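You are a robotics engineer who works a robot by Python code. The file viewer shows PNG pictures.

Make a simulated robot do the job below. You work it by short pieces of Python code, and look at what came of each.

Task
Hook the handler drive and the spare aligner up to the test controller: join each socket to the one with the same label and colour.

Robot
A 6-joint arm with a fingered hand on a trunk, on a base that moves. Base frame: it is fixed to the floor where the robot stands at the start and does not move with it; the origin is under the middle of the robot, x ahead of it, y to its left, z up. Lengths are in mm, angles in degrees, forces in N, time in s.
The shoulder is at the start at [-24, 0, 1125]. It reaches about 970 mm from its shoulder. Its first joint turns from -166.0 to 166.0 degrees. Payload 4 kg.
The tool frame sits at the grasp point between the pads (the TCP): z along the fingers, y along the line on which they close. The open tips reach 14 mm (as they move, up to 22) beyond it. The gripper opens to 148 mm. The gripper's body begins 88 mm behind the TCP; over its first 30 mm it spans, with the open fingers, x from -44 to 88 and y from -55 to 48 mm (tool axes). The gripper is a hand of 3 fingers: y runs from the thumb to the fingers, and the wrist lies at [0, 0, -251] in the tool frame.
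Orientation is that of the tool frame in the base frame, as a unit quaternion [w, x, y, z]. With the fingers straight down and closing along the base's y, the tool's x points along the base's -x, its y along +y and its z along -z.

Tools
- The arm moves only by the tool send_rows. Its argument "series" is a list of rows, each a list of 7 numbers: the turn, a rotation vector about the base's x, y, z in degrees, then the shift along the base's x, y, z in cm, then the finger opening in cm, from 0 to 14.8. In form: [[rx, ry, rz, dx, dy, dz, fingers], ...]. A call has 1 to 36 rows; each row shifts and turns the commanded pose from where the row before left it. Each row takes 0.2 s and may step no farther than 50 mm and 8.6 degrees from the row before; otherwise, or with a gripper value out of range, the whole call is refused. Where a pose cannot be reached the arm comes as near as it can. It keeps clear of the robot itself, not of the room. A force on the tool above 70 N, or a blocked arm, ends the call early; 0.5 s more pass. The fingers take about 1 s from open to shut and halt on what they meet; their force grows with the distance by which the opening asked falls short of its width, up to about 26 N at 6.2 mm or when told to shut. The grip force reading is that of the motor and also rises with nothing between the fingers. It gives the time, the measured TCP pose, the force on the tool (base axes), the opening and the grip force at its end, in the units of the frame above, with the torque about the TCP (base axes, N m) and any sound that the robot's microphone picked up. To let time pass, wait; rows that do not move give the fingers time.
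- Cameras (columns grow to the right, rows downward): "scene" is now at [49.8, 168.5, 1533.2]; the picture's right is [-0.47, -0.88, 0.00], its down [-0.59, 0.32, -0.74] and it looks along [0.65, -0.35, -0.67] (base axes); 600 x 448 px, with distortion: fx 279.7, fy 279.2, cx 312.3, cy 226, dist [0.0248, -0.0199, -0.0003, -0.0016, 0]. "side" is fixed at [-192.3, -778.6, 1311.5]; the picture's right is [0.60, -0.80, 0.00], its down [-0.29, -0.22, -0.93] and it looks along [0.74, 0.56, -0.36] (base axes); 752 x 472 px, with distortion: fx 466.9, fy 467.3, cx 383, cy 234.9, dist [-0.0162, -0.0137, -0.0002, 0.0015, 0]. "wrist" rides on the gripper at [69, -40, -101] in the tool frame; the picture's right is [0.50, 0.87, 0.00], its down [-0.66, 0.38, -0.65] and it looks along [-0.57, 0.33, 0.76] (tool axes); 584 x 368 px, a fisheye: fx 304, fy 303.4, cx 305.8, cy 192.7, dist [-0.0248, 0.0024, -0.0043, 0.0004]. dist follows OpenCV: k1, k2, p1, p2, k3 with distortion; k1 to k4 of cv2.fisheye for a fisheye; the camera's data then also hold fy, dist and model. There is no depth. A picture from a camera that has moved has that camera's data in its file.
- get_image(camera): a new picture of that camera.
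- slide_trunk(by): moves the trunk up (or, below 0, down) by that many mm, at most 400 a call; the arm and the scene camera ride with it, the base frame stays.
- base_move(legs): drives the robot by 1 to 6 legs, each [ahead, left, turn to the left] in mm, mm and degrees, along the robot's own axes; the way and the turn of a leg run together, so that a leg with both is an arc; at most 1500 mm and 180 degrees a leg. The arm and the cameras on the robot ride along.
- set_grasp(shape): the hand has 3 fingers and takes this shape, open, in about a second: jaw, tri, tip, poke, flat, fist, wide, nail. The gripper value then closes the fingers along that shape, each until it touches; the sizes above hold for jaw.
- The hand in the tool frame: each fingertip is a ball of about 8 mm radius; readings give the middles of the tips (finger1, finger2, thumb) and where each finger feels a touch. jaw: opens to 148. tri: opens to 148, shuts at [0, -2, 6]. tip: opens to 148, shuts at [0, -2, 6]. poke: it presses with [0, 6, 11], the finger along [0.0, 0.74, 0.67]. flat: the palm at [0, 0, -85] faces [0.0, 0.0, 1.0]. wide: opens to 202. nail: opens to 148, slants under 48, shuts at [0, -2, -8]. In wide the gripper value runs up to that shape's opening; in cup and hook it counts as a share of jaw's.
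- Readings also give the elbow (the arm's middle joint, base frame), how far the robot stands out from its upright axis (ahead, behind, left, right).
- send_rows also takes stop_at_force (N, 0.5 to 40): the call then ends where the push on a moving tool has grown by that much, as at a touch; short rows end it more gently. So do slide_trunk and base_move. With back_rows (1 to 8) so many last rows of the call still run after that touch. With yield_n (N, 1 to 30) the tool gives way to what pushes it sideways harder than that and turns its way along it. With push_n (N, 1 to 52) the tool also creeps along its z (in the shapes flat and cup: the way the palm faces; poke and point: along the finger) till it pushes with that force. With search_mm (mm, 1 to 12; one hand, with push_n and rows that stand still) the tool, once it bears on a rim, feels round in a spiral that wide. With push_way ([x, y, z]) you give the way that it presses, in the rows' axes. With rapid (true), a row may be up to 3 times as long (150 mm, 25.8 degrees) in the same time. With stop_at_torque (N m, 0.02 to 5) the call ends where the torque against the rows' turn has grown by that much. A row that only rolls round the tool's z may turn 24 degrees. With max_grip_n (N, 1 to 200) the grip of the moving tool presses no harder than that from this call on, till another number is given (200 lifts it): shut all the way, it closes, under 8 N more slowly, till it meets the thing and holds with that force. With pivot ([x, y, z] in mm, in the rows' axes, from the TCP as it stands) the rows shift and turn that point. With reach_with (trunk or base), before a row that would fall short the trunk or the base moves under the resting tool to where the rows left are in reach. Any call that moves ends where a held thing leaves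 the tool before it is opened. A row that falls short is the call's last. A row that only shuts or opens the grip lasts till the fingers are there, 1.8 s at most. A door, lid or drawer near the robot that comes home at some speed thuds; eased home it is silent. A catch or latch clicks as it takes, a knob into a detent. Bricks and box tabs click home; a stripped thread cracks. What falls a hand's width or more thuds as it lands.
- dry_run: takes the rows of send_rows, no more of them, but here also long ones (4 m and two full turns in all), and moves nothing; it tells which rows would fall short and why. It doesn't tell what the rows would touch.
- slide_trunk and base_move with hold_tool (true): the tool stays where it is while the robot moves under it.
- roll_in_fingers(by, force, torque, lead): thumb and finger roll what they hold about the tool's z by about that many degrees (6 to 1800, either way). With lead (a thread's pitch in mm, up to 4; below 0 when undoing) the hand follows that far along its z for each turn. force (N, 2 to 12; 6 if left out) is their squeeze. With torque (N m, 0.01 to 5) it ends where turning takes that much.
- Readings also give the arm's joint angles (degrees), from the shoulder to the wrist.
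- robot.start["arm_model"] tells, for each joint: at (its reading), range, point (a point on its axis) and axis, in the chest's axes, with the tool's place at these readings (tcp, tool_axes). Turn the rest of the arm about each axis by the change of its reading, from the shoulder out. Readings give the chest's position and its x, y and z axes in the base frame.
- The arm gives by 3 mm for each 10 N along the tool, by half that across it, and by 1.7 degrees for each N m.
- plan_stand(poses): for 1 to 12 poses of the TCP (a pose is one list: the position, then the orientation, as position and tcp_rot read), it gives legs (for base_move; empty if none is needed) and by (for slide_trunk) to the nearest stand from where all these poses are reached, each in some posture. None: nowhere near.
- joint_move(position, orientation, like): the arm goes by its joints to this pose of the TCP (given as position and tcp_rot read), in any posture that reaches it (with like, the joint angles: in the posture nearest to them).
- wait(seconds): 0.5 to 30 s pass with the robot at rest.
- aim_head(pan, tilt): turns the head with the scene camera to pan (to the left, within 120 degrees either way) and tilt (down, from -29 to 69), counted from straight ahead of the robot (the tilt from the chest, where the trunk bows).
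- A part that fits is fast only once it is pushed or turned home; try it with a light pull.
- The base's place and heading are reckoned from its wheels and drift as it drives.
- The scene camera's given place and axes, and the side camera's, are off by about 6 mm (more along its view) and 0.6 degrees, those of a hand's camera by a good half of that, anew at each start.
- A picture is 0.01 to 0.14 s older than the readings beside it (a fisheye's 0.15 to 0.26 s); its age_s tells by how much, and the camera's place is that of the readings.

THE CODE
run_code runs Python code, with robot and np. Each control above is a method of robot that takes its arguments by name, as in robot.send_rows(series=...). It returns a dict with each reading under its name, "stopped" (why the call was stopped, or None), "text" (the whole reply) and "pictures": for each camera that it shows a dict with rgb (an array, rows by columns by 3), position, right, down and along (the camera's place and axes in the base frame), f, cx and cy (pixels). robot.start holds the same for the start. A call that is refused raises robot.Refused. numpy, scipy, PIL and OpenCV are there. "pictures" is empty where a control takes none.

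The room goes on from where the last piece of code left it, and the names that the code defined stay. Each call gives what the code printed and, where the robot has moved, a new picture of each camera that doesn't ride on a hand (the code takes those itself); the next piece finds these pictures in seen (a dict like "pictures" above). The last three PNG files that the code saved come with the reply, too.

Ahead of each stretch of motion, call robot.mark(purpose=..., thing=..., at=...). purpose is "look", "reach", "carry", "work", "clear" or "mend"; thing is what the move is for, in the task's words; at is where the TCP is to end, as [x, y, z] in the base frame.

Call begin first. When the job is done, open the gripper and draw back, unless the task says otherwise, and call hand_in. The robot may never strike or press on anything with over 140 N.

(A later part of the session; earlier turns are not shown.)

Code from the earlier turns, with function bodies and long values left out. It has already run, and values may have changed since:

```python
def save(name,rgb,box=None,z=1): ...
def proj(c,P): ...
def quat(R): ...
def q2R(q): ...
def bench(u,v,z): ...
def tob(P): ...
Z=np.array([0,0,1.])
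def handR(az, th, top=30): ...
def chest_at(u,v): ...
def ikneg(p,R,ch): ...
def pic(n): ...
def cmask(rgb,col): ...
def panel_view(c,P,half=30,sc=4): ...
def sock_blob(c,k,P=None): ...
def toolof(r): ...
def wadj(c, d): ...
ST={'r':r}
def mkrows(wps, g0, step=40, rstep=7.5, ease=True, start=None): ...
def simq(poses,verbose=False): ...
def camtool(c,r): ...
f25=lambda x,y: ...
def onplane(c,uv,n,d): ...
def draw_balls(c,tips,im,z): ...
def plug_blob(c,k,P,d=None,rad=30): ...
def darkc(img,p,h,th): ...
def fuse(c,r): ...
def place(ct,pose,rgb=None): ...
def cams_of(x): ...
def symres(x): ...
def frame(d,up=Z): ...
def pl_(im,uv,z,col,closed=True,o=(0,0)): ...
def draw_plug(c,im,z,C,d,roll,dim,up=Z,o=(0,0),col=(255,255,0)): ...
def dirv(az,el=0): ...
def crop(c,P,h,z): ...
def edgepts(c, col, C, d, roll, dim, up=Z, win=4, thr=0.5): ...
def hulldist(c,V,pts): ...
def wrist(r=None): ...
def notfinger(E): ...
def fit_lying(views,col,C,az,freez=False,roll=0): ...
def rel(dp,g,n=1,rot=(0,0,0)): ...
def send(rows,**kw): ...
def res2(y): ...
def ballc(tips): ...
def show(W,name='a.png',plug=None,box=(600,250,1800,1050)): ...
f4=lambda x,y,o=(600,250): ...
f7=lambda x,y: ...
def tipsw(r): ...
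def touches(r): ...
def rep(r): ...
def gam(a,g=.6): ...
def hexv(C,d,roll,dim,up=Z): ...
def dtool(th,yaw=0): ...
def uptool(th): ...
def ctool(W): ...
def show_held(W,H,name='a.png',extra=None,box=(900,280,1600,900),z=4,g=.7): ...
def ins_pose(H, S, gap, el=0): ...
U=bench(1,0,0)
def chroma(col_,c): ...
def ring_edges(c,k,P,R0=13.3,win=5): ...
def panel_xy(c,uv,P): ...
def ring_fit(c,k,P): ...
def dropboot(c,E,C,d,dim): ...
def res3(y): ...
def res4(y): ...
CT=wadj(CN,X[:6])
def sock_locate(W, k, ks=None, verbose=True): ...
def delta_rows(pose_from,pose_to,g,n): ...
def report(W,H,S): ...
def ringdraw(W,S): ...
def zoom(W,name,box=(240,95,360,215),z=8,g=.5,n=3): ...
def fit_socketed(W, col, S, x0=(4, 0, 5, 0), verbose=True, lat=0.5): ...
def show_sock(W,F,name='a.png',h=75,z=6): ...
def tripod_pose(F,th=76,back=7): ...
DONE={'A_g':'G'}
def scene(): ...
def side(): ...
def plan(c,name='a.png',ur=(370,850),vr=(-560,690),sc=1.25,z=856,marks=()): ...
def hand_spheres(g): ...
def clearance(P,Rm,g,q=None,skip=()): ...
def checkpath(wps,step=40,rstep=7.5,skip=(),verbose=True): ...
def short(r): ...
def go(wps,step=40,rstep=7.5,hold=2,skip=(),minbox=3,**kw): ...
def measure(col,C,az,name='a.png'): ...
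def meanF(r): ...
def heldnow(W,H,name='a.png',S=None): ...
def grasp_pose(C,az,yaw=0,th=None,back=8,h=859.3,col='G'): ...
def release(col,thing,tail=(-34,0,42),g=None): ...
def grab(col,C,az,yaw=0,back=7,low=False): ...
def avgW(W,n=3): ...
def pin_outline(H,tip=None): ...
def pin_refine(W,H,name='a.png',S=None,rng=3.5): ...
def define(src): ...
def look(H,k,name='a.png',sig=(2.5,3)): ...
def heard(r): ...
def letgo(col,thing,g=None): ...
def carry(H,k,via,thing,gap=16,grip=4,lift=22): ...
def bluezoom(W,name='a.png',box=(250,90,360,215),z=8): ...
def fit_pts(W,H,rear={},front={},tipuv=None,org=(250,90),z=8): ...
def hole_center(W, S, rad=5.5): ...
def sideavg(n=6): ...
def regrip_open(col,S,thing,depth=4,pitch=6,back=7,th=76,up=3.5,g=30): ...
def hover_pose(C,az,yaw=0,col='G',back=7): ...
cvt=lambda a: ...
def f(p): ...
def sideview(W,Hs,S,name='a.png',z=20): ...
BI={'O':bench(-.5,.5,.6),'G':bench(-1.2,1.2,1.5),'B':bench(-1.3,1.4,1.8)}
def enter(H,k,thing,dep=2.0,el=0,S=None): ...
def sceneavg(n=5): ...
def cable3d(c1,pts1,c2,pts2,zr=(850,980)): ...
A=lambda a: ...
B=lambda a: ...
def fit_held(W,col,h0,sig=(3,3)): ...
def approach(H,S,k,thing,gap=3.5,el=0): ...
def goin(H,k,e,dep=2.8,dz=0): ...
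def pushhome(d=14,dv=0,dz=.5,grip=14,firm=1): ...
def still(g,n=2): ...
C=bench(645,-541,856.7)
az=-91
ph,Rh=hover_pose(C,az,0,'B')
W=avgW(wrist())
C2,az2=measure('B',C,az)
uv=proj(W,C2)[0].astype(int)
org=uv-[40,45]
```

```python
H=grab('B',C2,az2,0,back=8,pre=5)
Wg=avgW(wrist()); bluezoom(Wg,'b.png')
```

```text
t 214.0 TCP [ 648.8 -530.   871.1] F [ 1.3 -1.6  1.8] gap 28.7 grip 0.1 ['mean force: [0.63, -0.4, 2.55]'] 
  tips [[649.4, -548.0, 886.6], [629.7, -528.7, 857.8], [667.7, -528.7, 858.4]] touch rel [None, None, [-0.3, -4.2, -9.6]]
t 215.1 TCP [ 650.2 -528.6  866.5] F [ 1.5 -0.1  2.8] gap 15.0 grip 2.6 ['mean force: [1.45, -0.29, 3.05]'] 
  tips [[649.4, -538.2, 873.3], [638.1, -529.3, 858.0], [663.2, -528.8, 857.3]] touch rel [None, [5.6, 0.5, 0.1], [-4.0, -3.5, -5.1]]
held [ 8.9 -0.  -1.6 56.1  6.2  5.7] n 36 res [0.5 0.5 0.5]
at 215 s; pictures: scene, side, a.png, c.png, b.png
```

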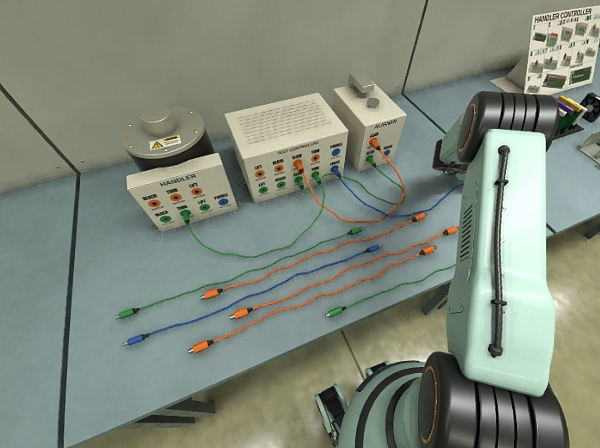

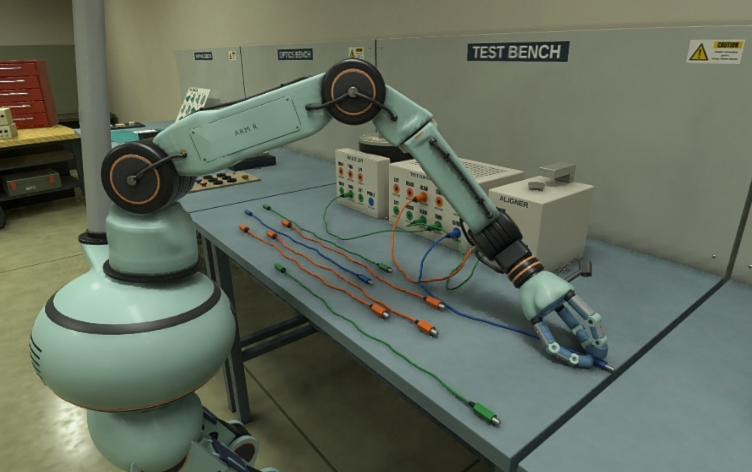

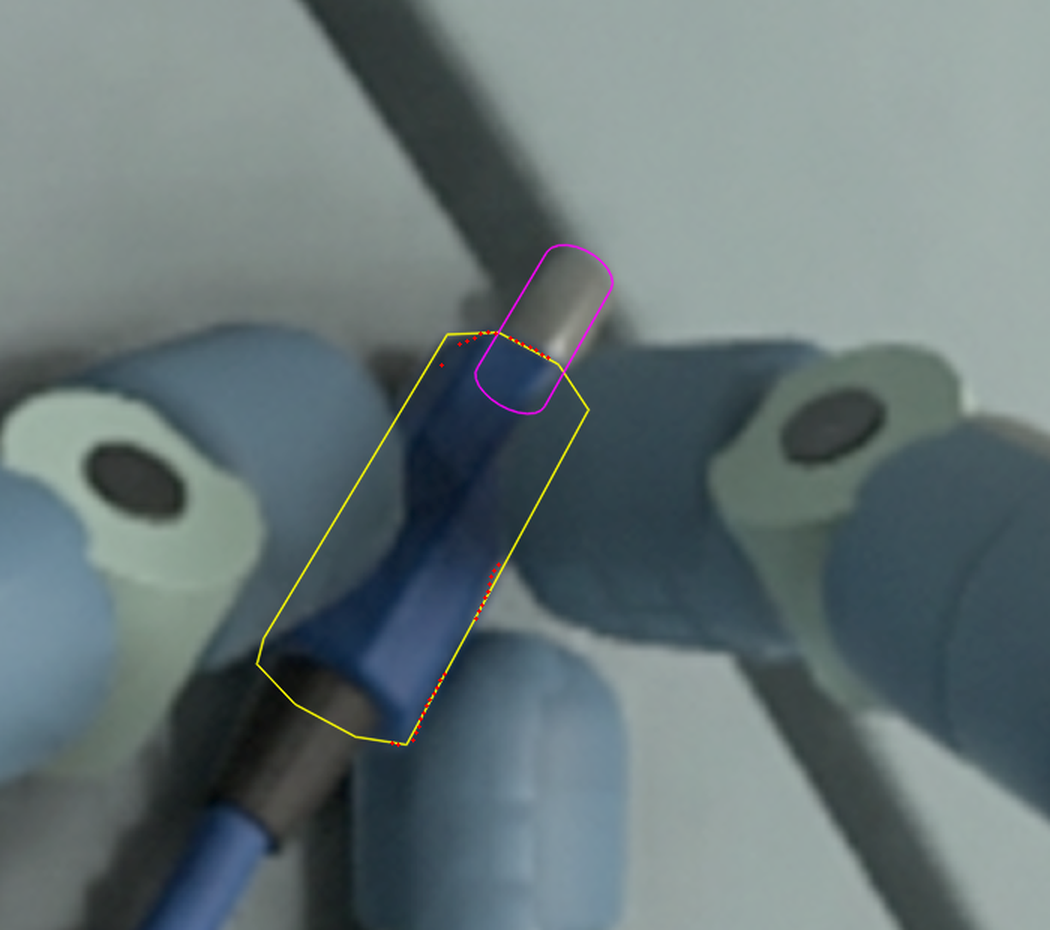

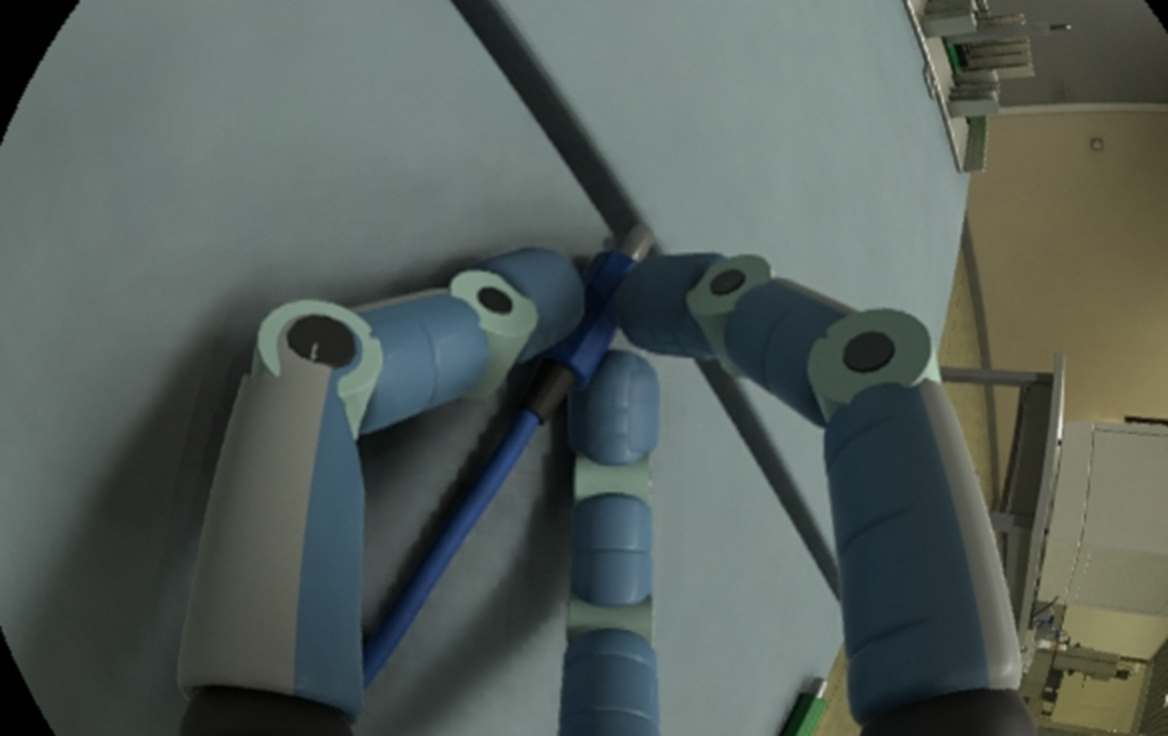

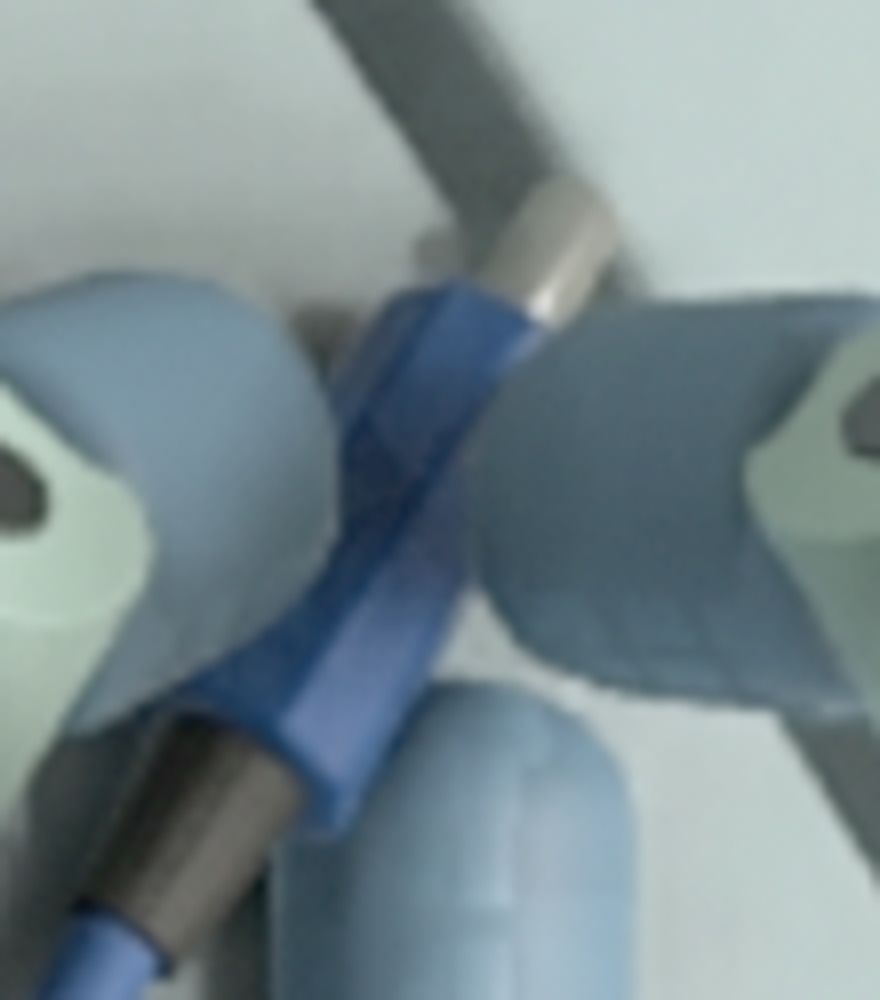

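```python
H=fit_pts(Wg,H,rear={1:(272,725),2:(340,795),3:(338,835)},front={7:(398,293),0:(455,282),1:(535,320)})
H,S=carry(H,'A_bC',[(bench(715,-430,915),handR(-55,55)),(bench(752,-305,915),handR(-12,55))],'blue CHUCK lead, aligner end',grip=4.5,gap=17)
bluezoom(ST['W'],'b.png')
```

```text
held [ 8.5  0.3 -1.4 54.3  4.5 -5.6] res [ 0.5  1.2 -0.5 -0.7  0.  -0.8 -0.1  0.5  0.   0.2  0.2 -0.3  0.5 -0.7]
15 rows {'box': (32.6, 'row', 14, np.int64(0)), 'table': (17.0, 'row', 0, np.int64(10)), 'plug': (32.1, 'row', 14, np.int64(23), 'A_g')} J4 -54.0 90.0 J5 -25.0 J6 10.0 91.0 maxstep 14.0
t 218.7 TCP [ 772.  -266.3  909.6] F [ 0.8  0.2 -0.7] gap 11.9 grip 2.7 ['mean force: [0.38, 0.13, -0.51]'] 
  tips [[780.5, -268.0, 915.5], [773.0, -279.4, 902.9], [774.5, -254.2, 900.9]] touch rel [None, [-0.4, 5.8, -1.7], [-1.2, -6.4, 0.1]]
rings [('A_bC', 21)] shift [-0.2  1.3  1.5] socket [ 826.8 -266.1  899.7]
held [ 9.3  0.1 -3.1 54.7  6.   6.2] n 33 res [0.3 0.3 0.3]
tip-socket [-15.5  -0.1  -1.2] axis [57.3  1.6 -0.5]
pin shift px 1.0 -0.75 score 4.8
tip-socket [-15.   -0.1  -0.8] axis [57.3  1.6 -0.5]
at 219 s; pictures: scene, side, a.png, c.png, b.png
```

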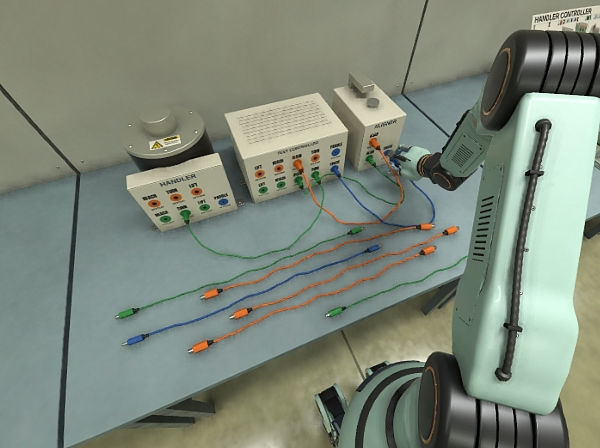

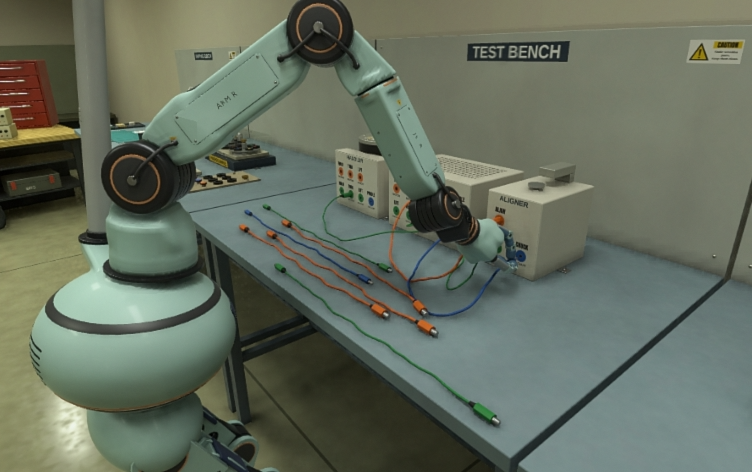

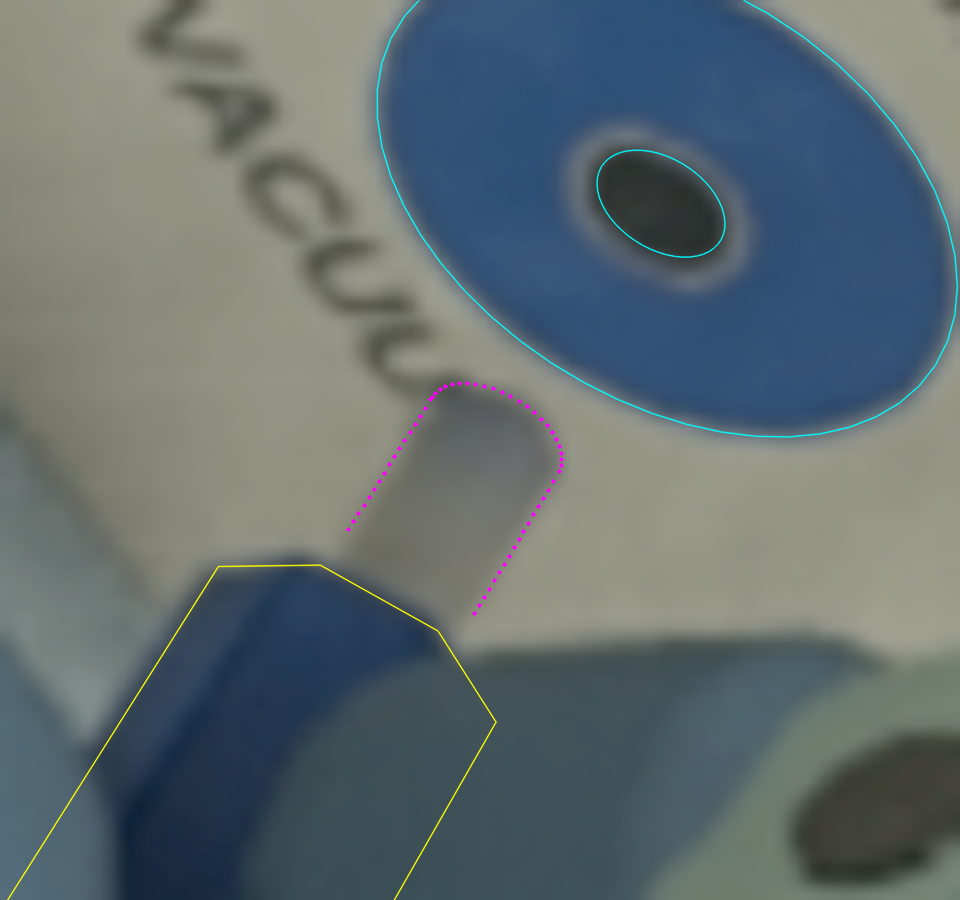

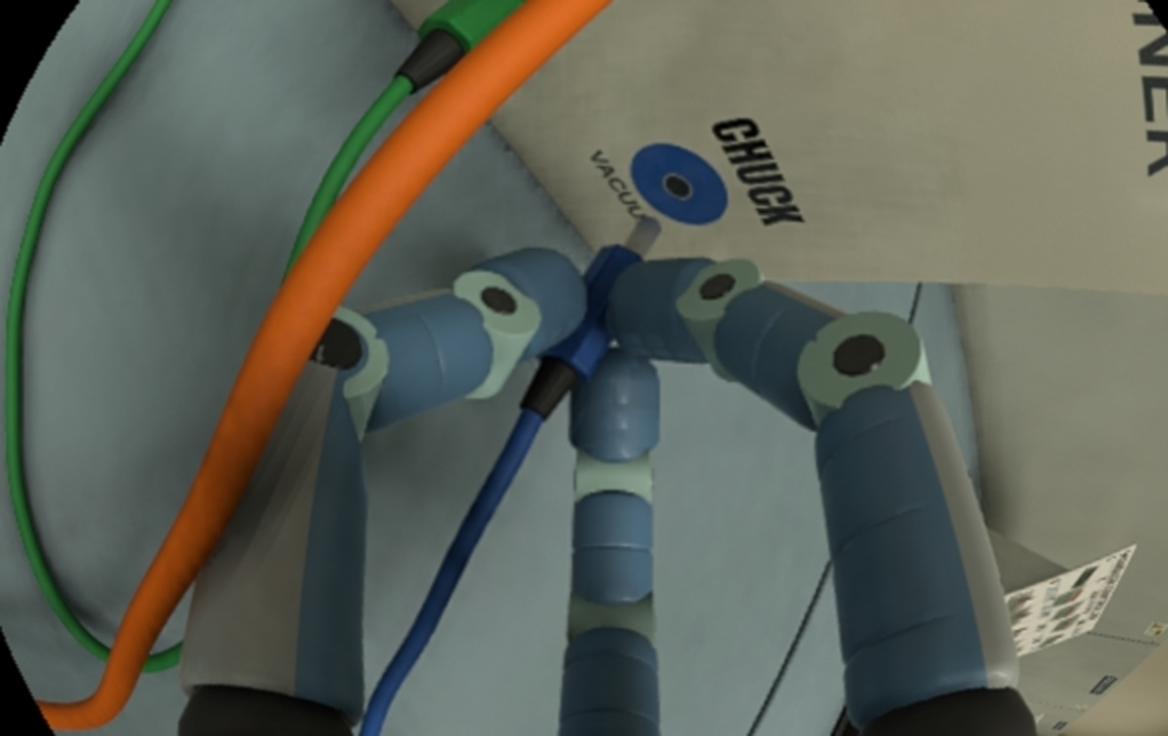

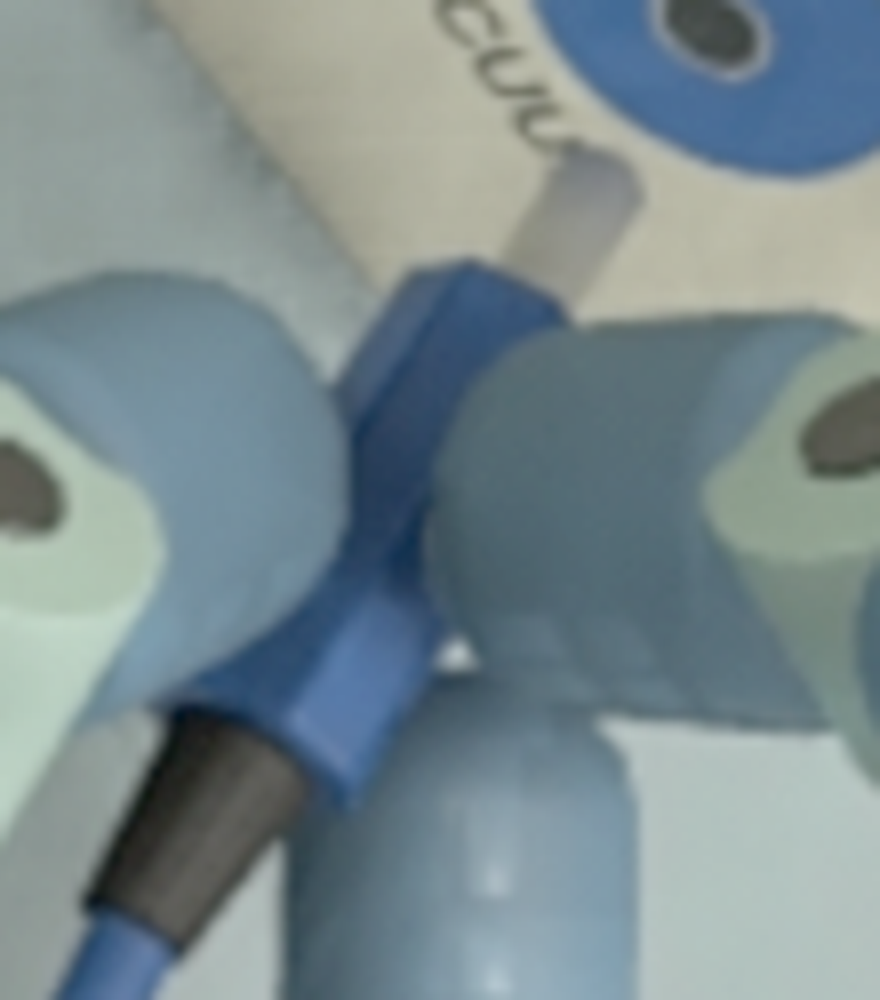

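```python
W=ST['W']
H2=fit_pts(W,H,rear={1:(282,715),2:(352,772),3:(350,808)},front={7:(410,268),0:(470,257),1:(555,300)},tipuv=proj(CT,H['tip'])[0])
S2,hr=hole_center(W,S); print(tob(S2-S),hr); report(W,H2,S2); sideview(W,[H2,H],S2,'b.png')
```

```text
held [ 9.1  0.3 -3.9 51.6  6.8 -3.5] res [ 1.2  0.2 -0.7  0.2 -0.2 -0.4  0.5  0.  -0.   0.6 -1.1 -0.5  0.4 -0.   0.5 -0.4]
[ 0.  -0.2 -0.3] 3.2835380762210074
tip-socket [-15.5   0.5   0.2] axis [57.2  2.5  2.5]
at 219 s; pictures: b.png
```

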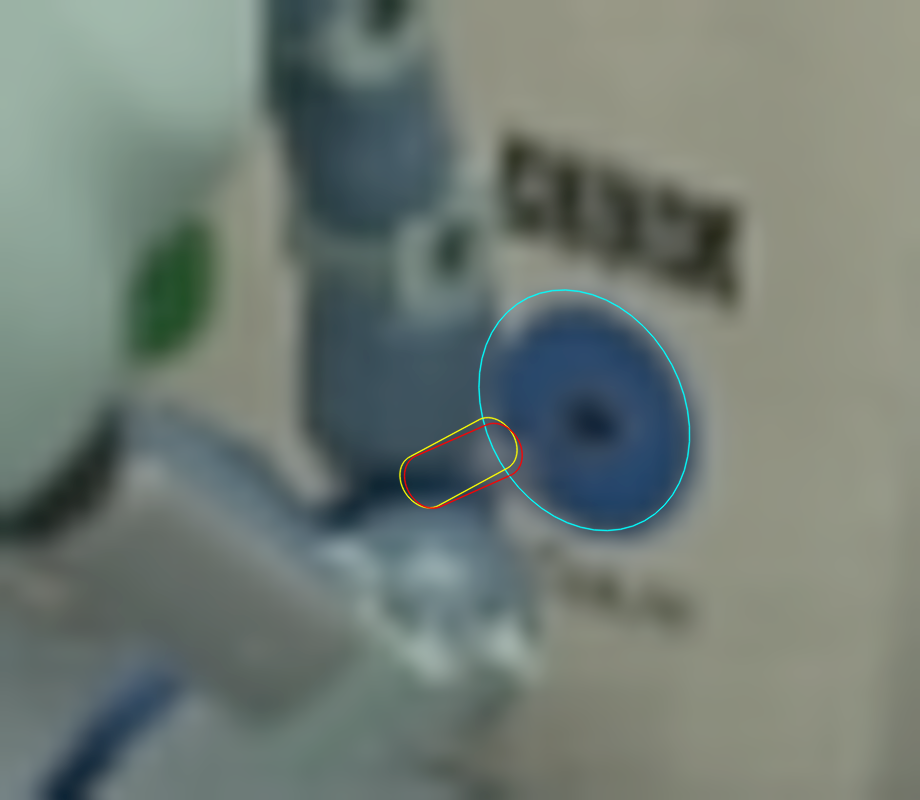

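```python
BI['B']=bench(-1.1,1.1,1.5)
H=H2; S=S2
robot.mark(purpose='work',thing='blue CHUCK lead, aligner end',at=[float(a) for a in ins_pose(H,S,-13)[0]])
r=send(delta_rows(W['pose'],ins_pose(H,S+BI['B'],3.5,1.5),7,2)+still(7,2)); rep(r)
W=avgW(wrist()); ST['W']=W; Sr=sock_locate(W,'A_bC'); print(tob(Sr-S)); H=pin_refine(W,H,S=Sr); report(W,H,Sr+BI['B']); sideview(W,[H],Sr,'b.png')
```

```text
t 219.6 TCP [ 782.5 -265.1  910.8] F [-0.3 -0.1  0. ] gap 11.9 grip 2.7 ['mean force: [-0.31, -0.03, -0.37]'] 
  tips [[791.1, -267.3, 916.5], [782.8, -278.2, 903.9], [785.4, -253.0, 902.2]] touch rel [None, [-0.3, 6.6, -2.3], [-2.1, -6.9, 0.1]]
no rings
[ 0.2 -1.  -1.3]
pin shift px -0.5 0.5 score 2.01
tip-socket [-5.8  0.4  0.2] axis [57.3 -0.1  1.2]
at 220 s; pictures: scene, side, a.png, b.png
```

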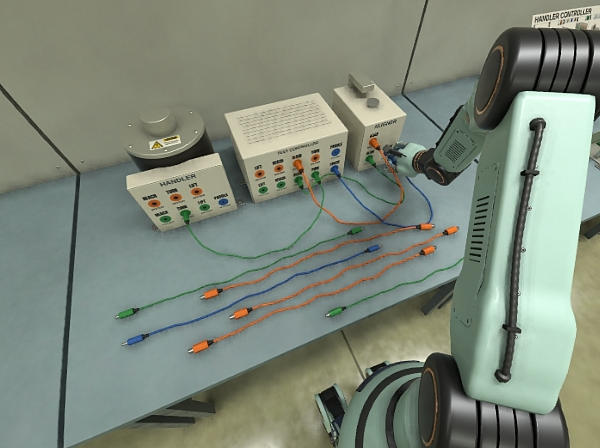

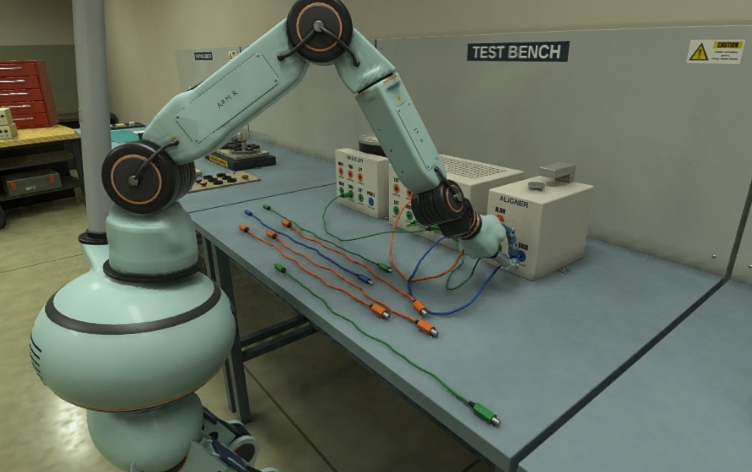

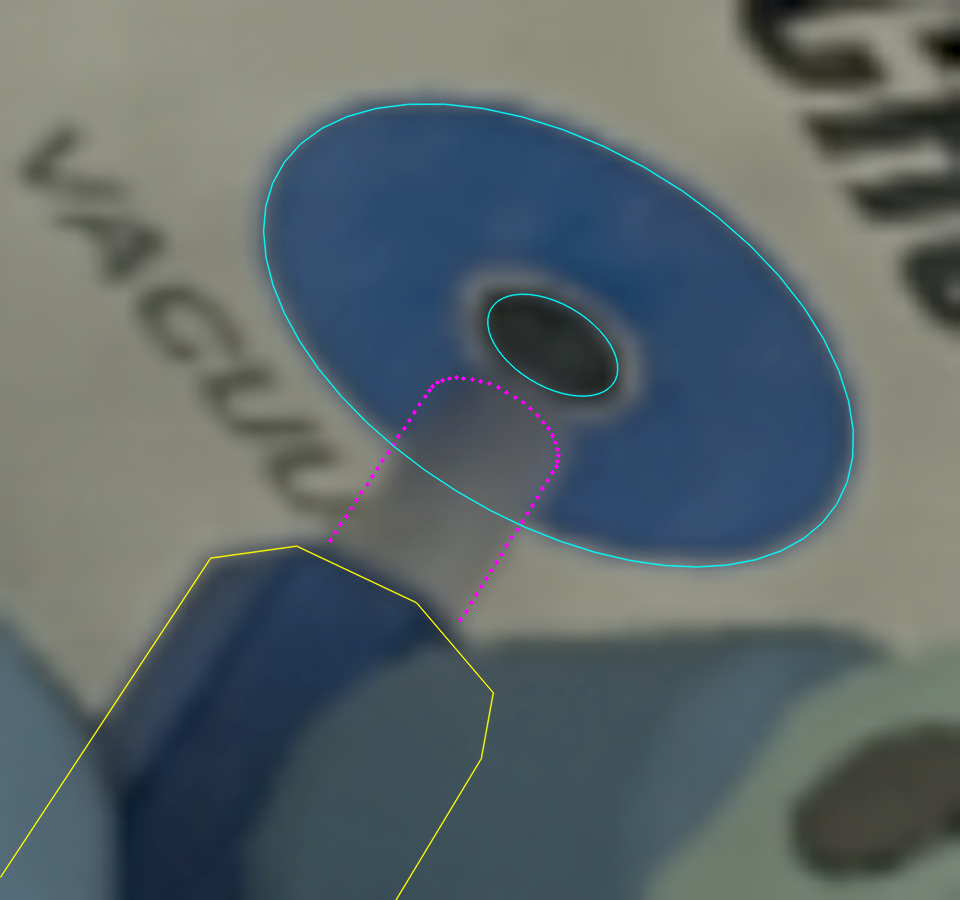

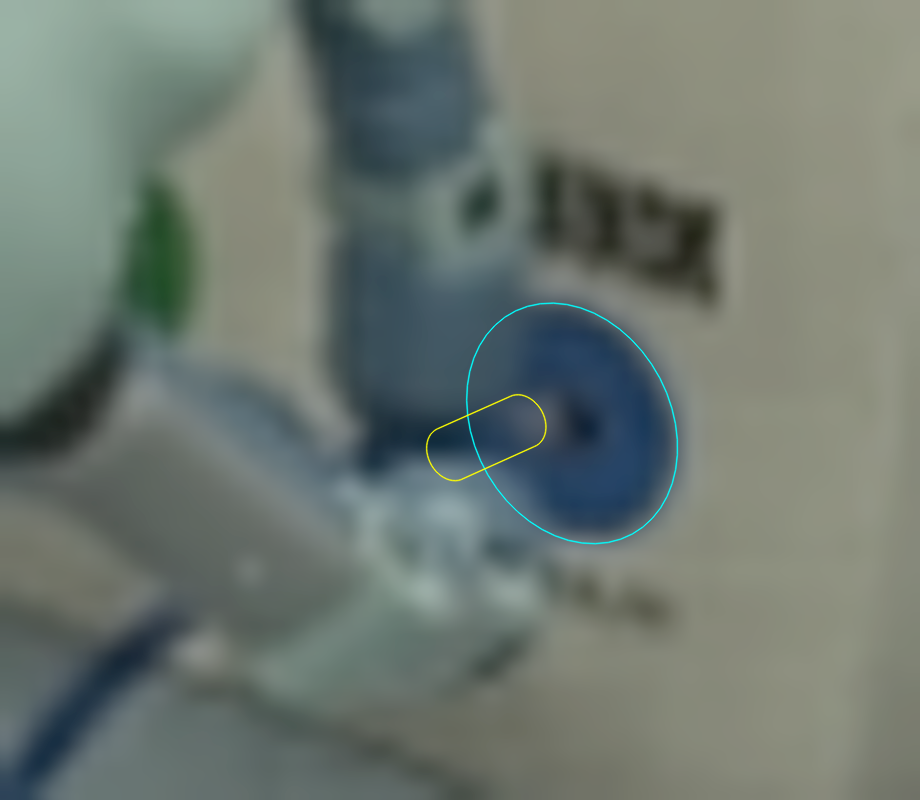

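```python
g=7
r=send(rel(bench(2.5,.1,.4),g,1)+rel(bench(4.5,0,0),g,3)+still(g,2)); rep(r); print('F',tob(meanF(r)))
W=avgW(wrist()); ST['W']=W; zoom(W,'b.png',(270,80,360,160),11,.6)
```

```text
t 220.9 TCP [ 789.5 -265.4  912.3] F [-1.5  0.1 -0.5] gap 11.9 grip 3.2 ['mean force: [-1.02, 0.38, -0.16]'] 
  tips [[798.0, -267.6, 918.0], [789.7, -278.4, 905.4], [792.3, -253.3, 903.7]] touch rel [None, [-1.0, 5.6, -0.7], [-2.1, -7.4, -0.4]]
F [-1.1  0.1 -0.2]
at 221 s; pictures: scene, side, b.png
```

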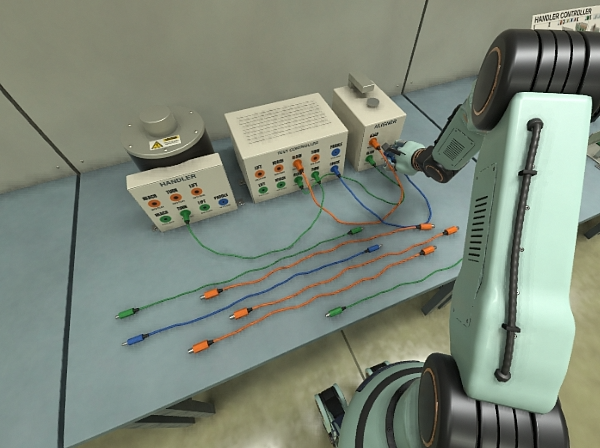

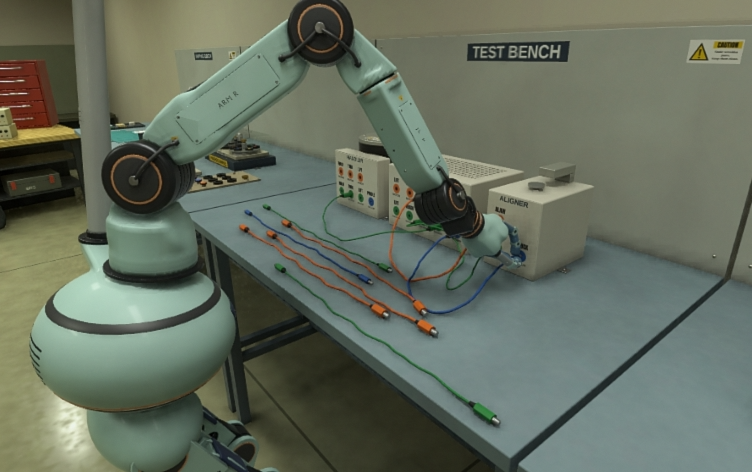

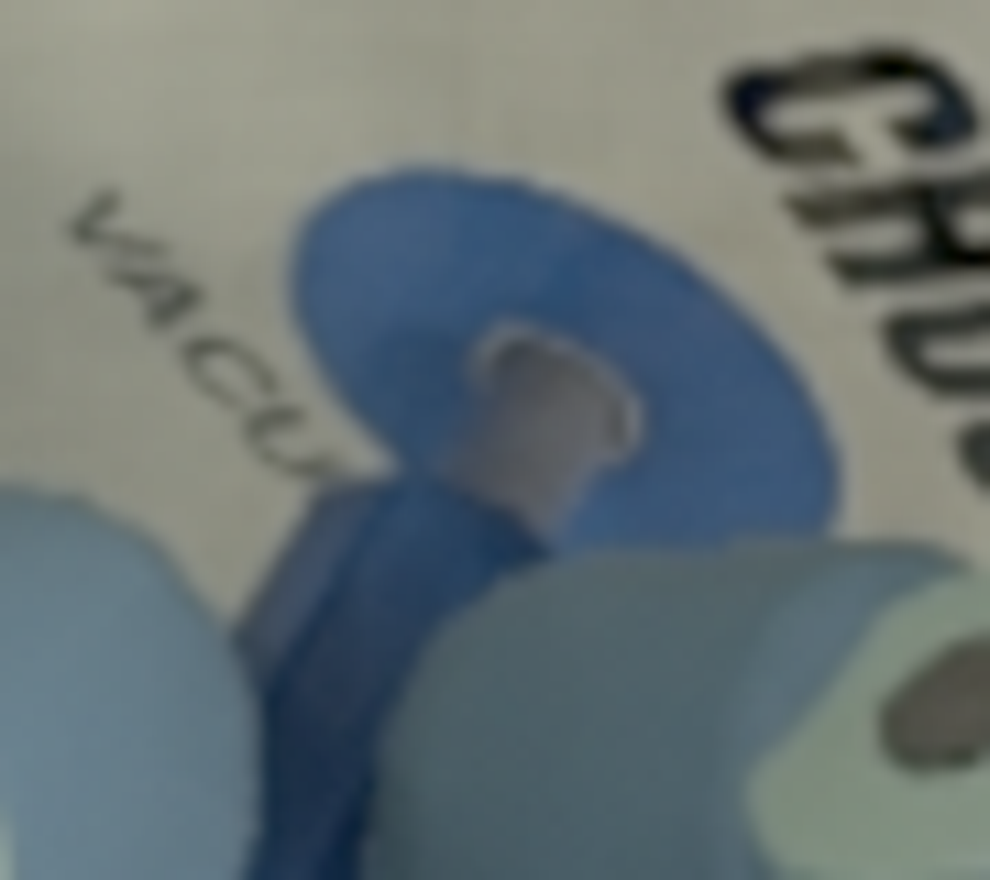

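```python
r=send(rel(bench(4.5,0,-.3),5,3)+still(5,2),max_grip_n=5); rep(r); print('F',tob(meanF(r)))
W=avgW(wrist()); ST['W']=W; zoom(W,'b.png',(270,80,360,160),11,.6)
```

```text
t 222.3 TCP [ 793.7 -265.   911.9] F [-3.   0.3 -0.4] gap 10.1 grip 4.8 ['mean force: [-2.74, 0.68, -0.16]'] 
  tips [[799.9, -265.3, 915.3], [793.9, -278.1, 905.0], [796.0, -253.5, 903.8]] touch rel [[2.3, -2.0, -8.1], [-0.0, 4.8, -1.1], [-1.4, -6.2, -0.6]]
F [-2.8  0.  -0.2]
at 222 s; pictures: scene, side, b.png
```

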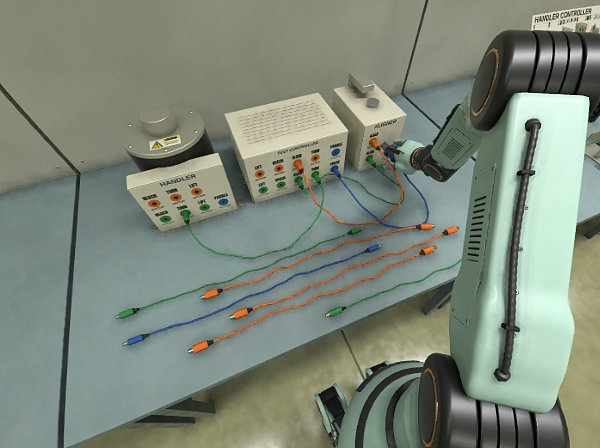

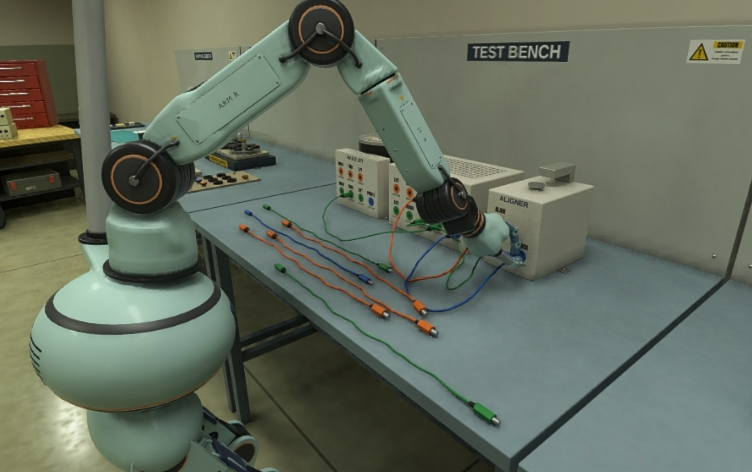

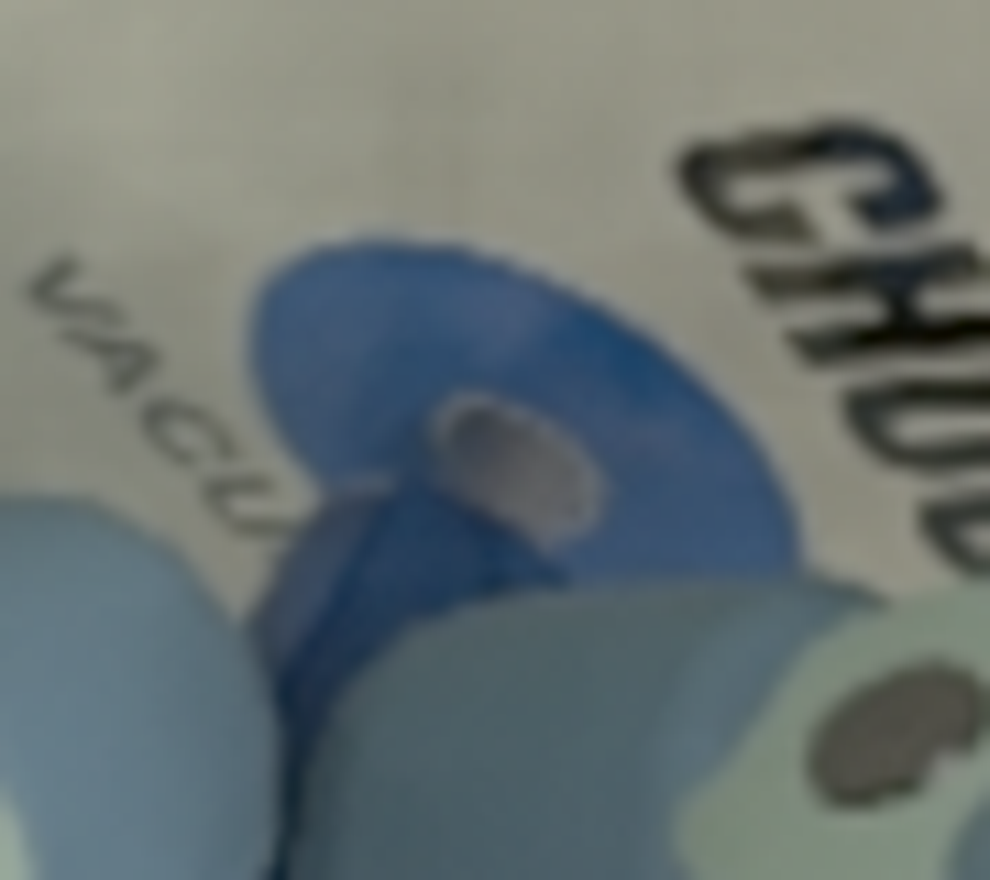

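```python
r=send(rel(bench(.3,0,-.3),0,1)+still(0,1)+rel(bench(11.5,0,-.5),0,7)+still(0,2),max_grip_n=9.5,stop_at_force=13); rep(r); print('F',tob(meanF(r)))
W=avgW(wrist()); ST['W']=W; bluezoom(W,'b.png')
```

```text
t 224.7 TCP [ 803.5 -265.9  913.2] F [-6.8 -0.1  4.7] gap 9.5 grip 9.6 ['mean force: [-6.24, 1.75, 4.55]'] 
  tips [[806.3, -266.3, 915.0], [805.0, -277.5, 908.4], [804.8, -257.4, 906.9]] touch rel [None, [2.2, 4.3, -2.0], [-0.0, -4.4, 0.2]]
F [-6.5  0.2  4.5]
at 225 s; pictures: scene, side, b.png
```

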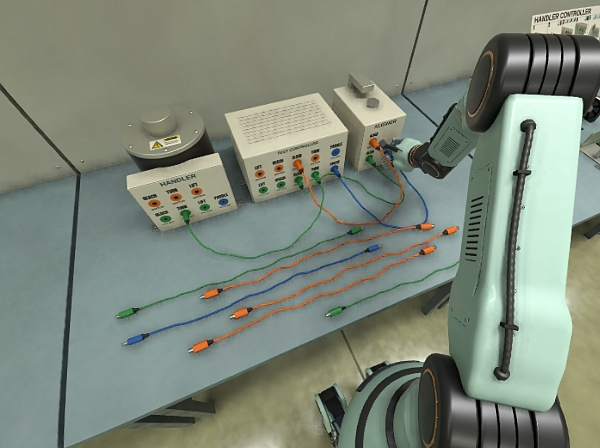

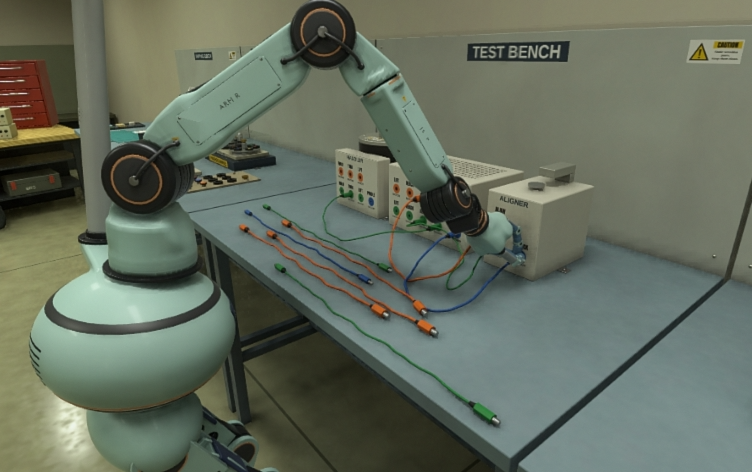

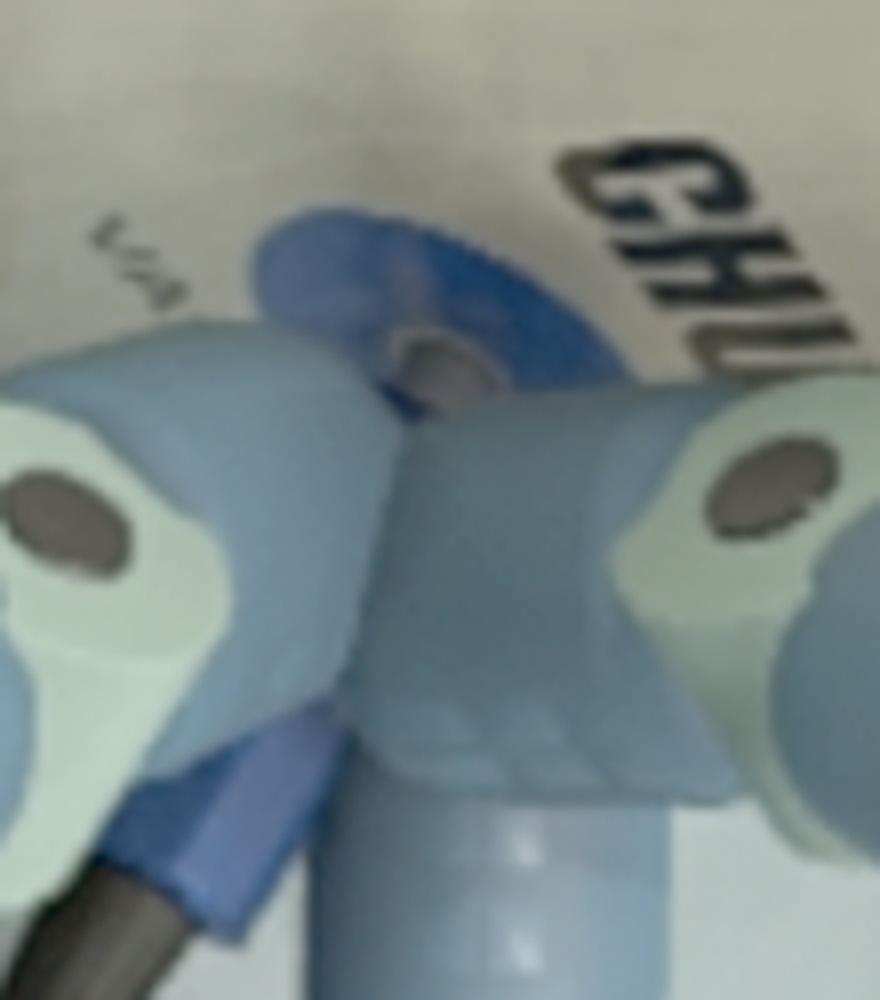

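```python
St=bench(826.8,-265.3,900.5)
Pt,Rt=tripod_pose({'C':St+dirv(0,2)*(6.5-27.5),'d':dirv(0,2)},71,7); print(clearance(Pt+U*8,Rt,12))
W=regrip_open('B',St,'blue CHUCK lead, aligner end',depth=6.5,pitch=2,th=71,g=28); print('F',tob(meanF(ST['r'])))
save('c.png',W['rgb'],None,2); bluezoom(W,'b.png')
```

```text
{'box': (np.float64(5.924988994134651), np.int64(0)), 'table': (np.float64(27.7242594897034), np.int64(16)), 'plug': (np.float64(15.303349807679993), np.int64(25), 'A_g')}
t 226.6 TCP [ 792.5 -266.3  900.6] F [-0.   0.5  0.3] gap 27.2 grip 0.0 ['mean force: [0.1, 0.41, 0.63]'] 
  tips [[805.6, -265.5, 919.7], [794.9, -285.8, 888.2], [794.7, -246.8, 888.2]] touch rel [None, None, None]
F [-0.   0.4  0.6]
at 227 s; pictures: scene, side, c.png, b.png
```

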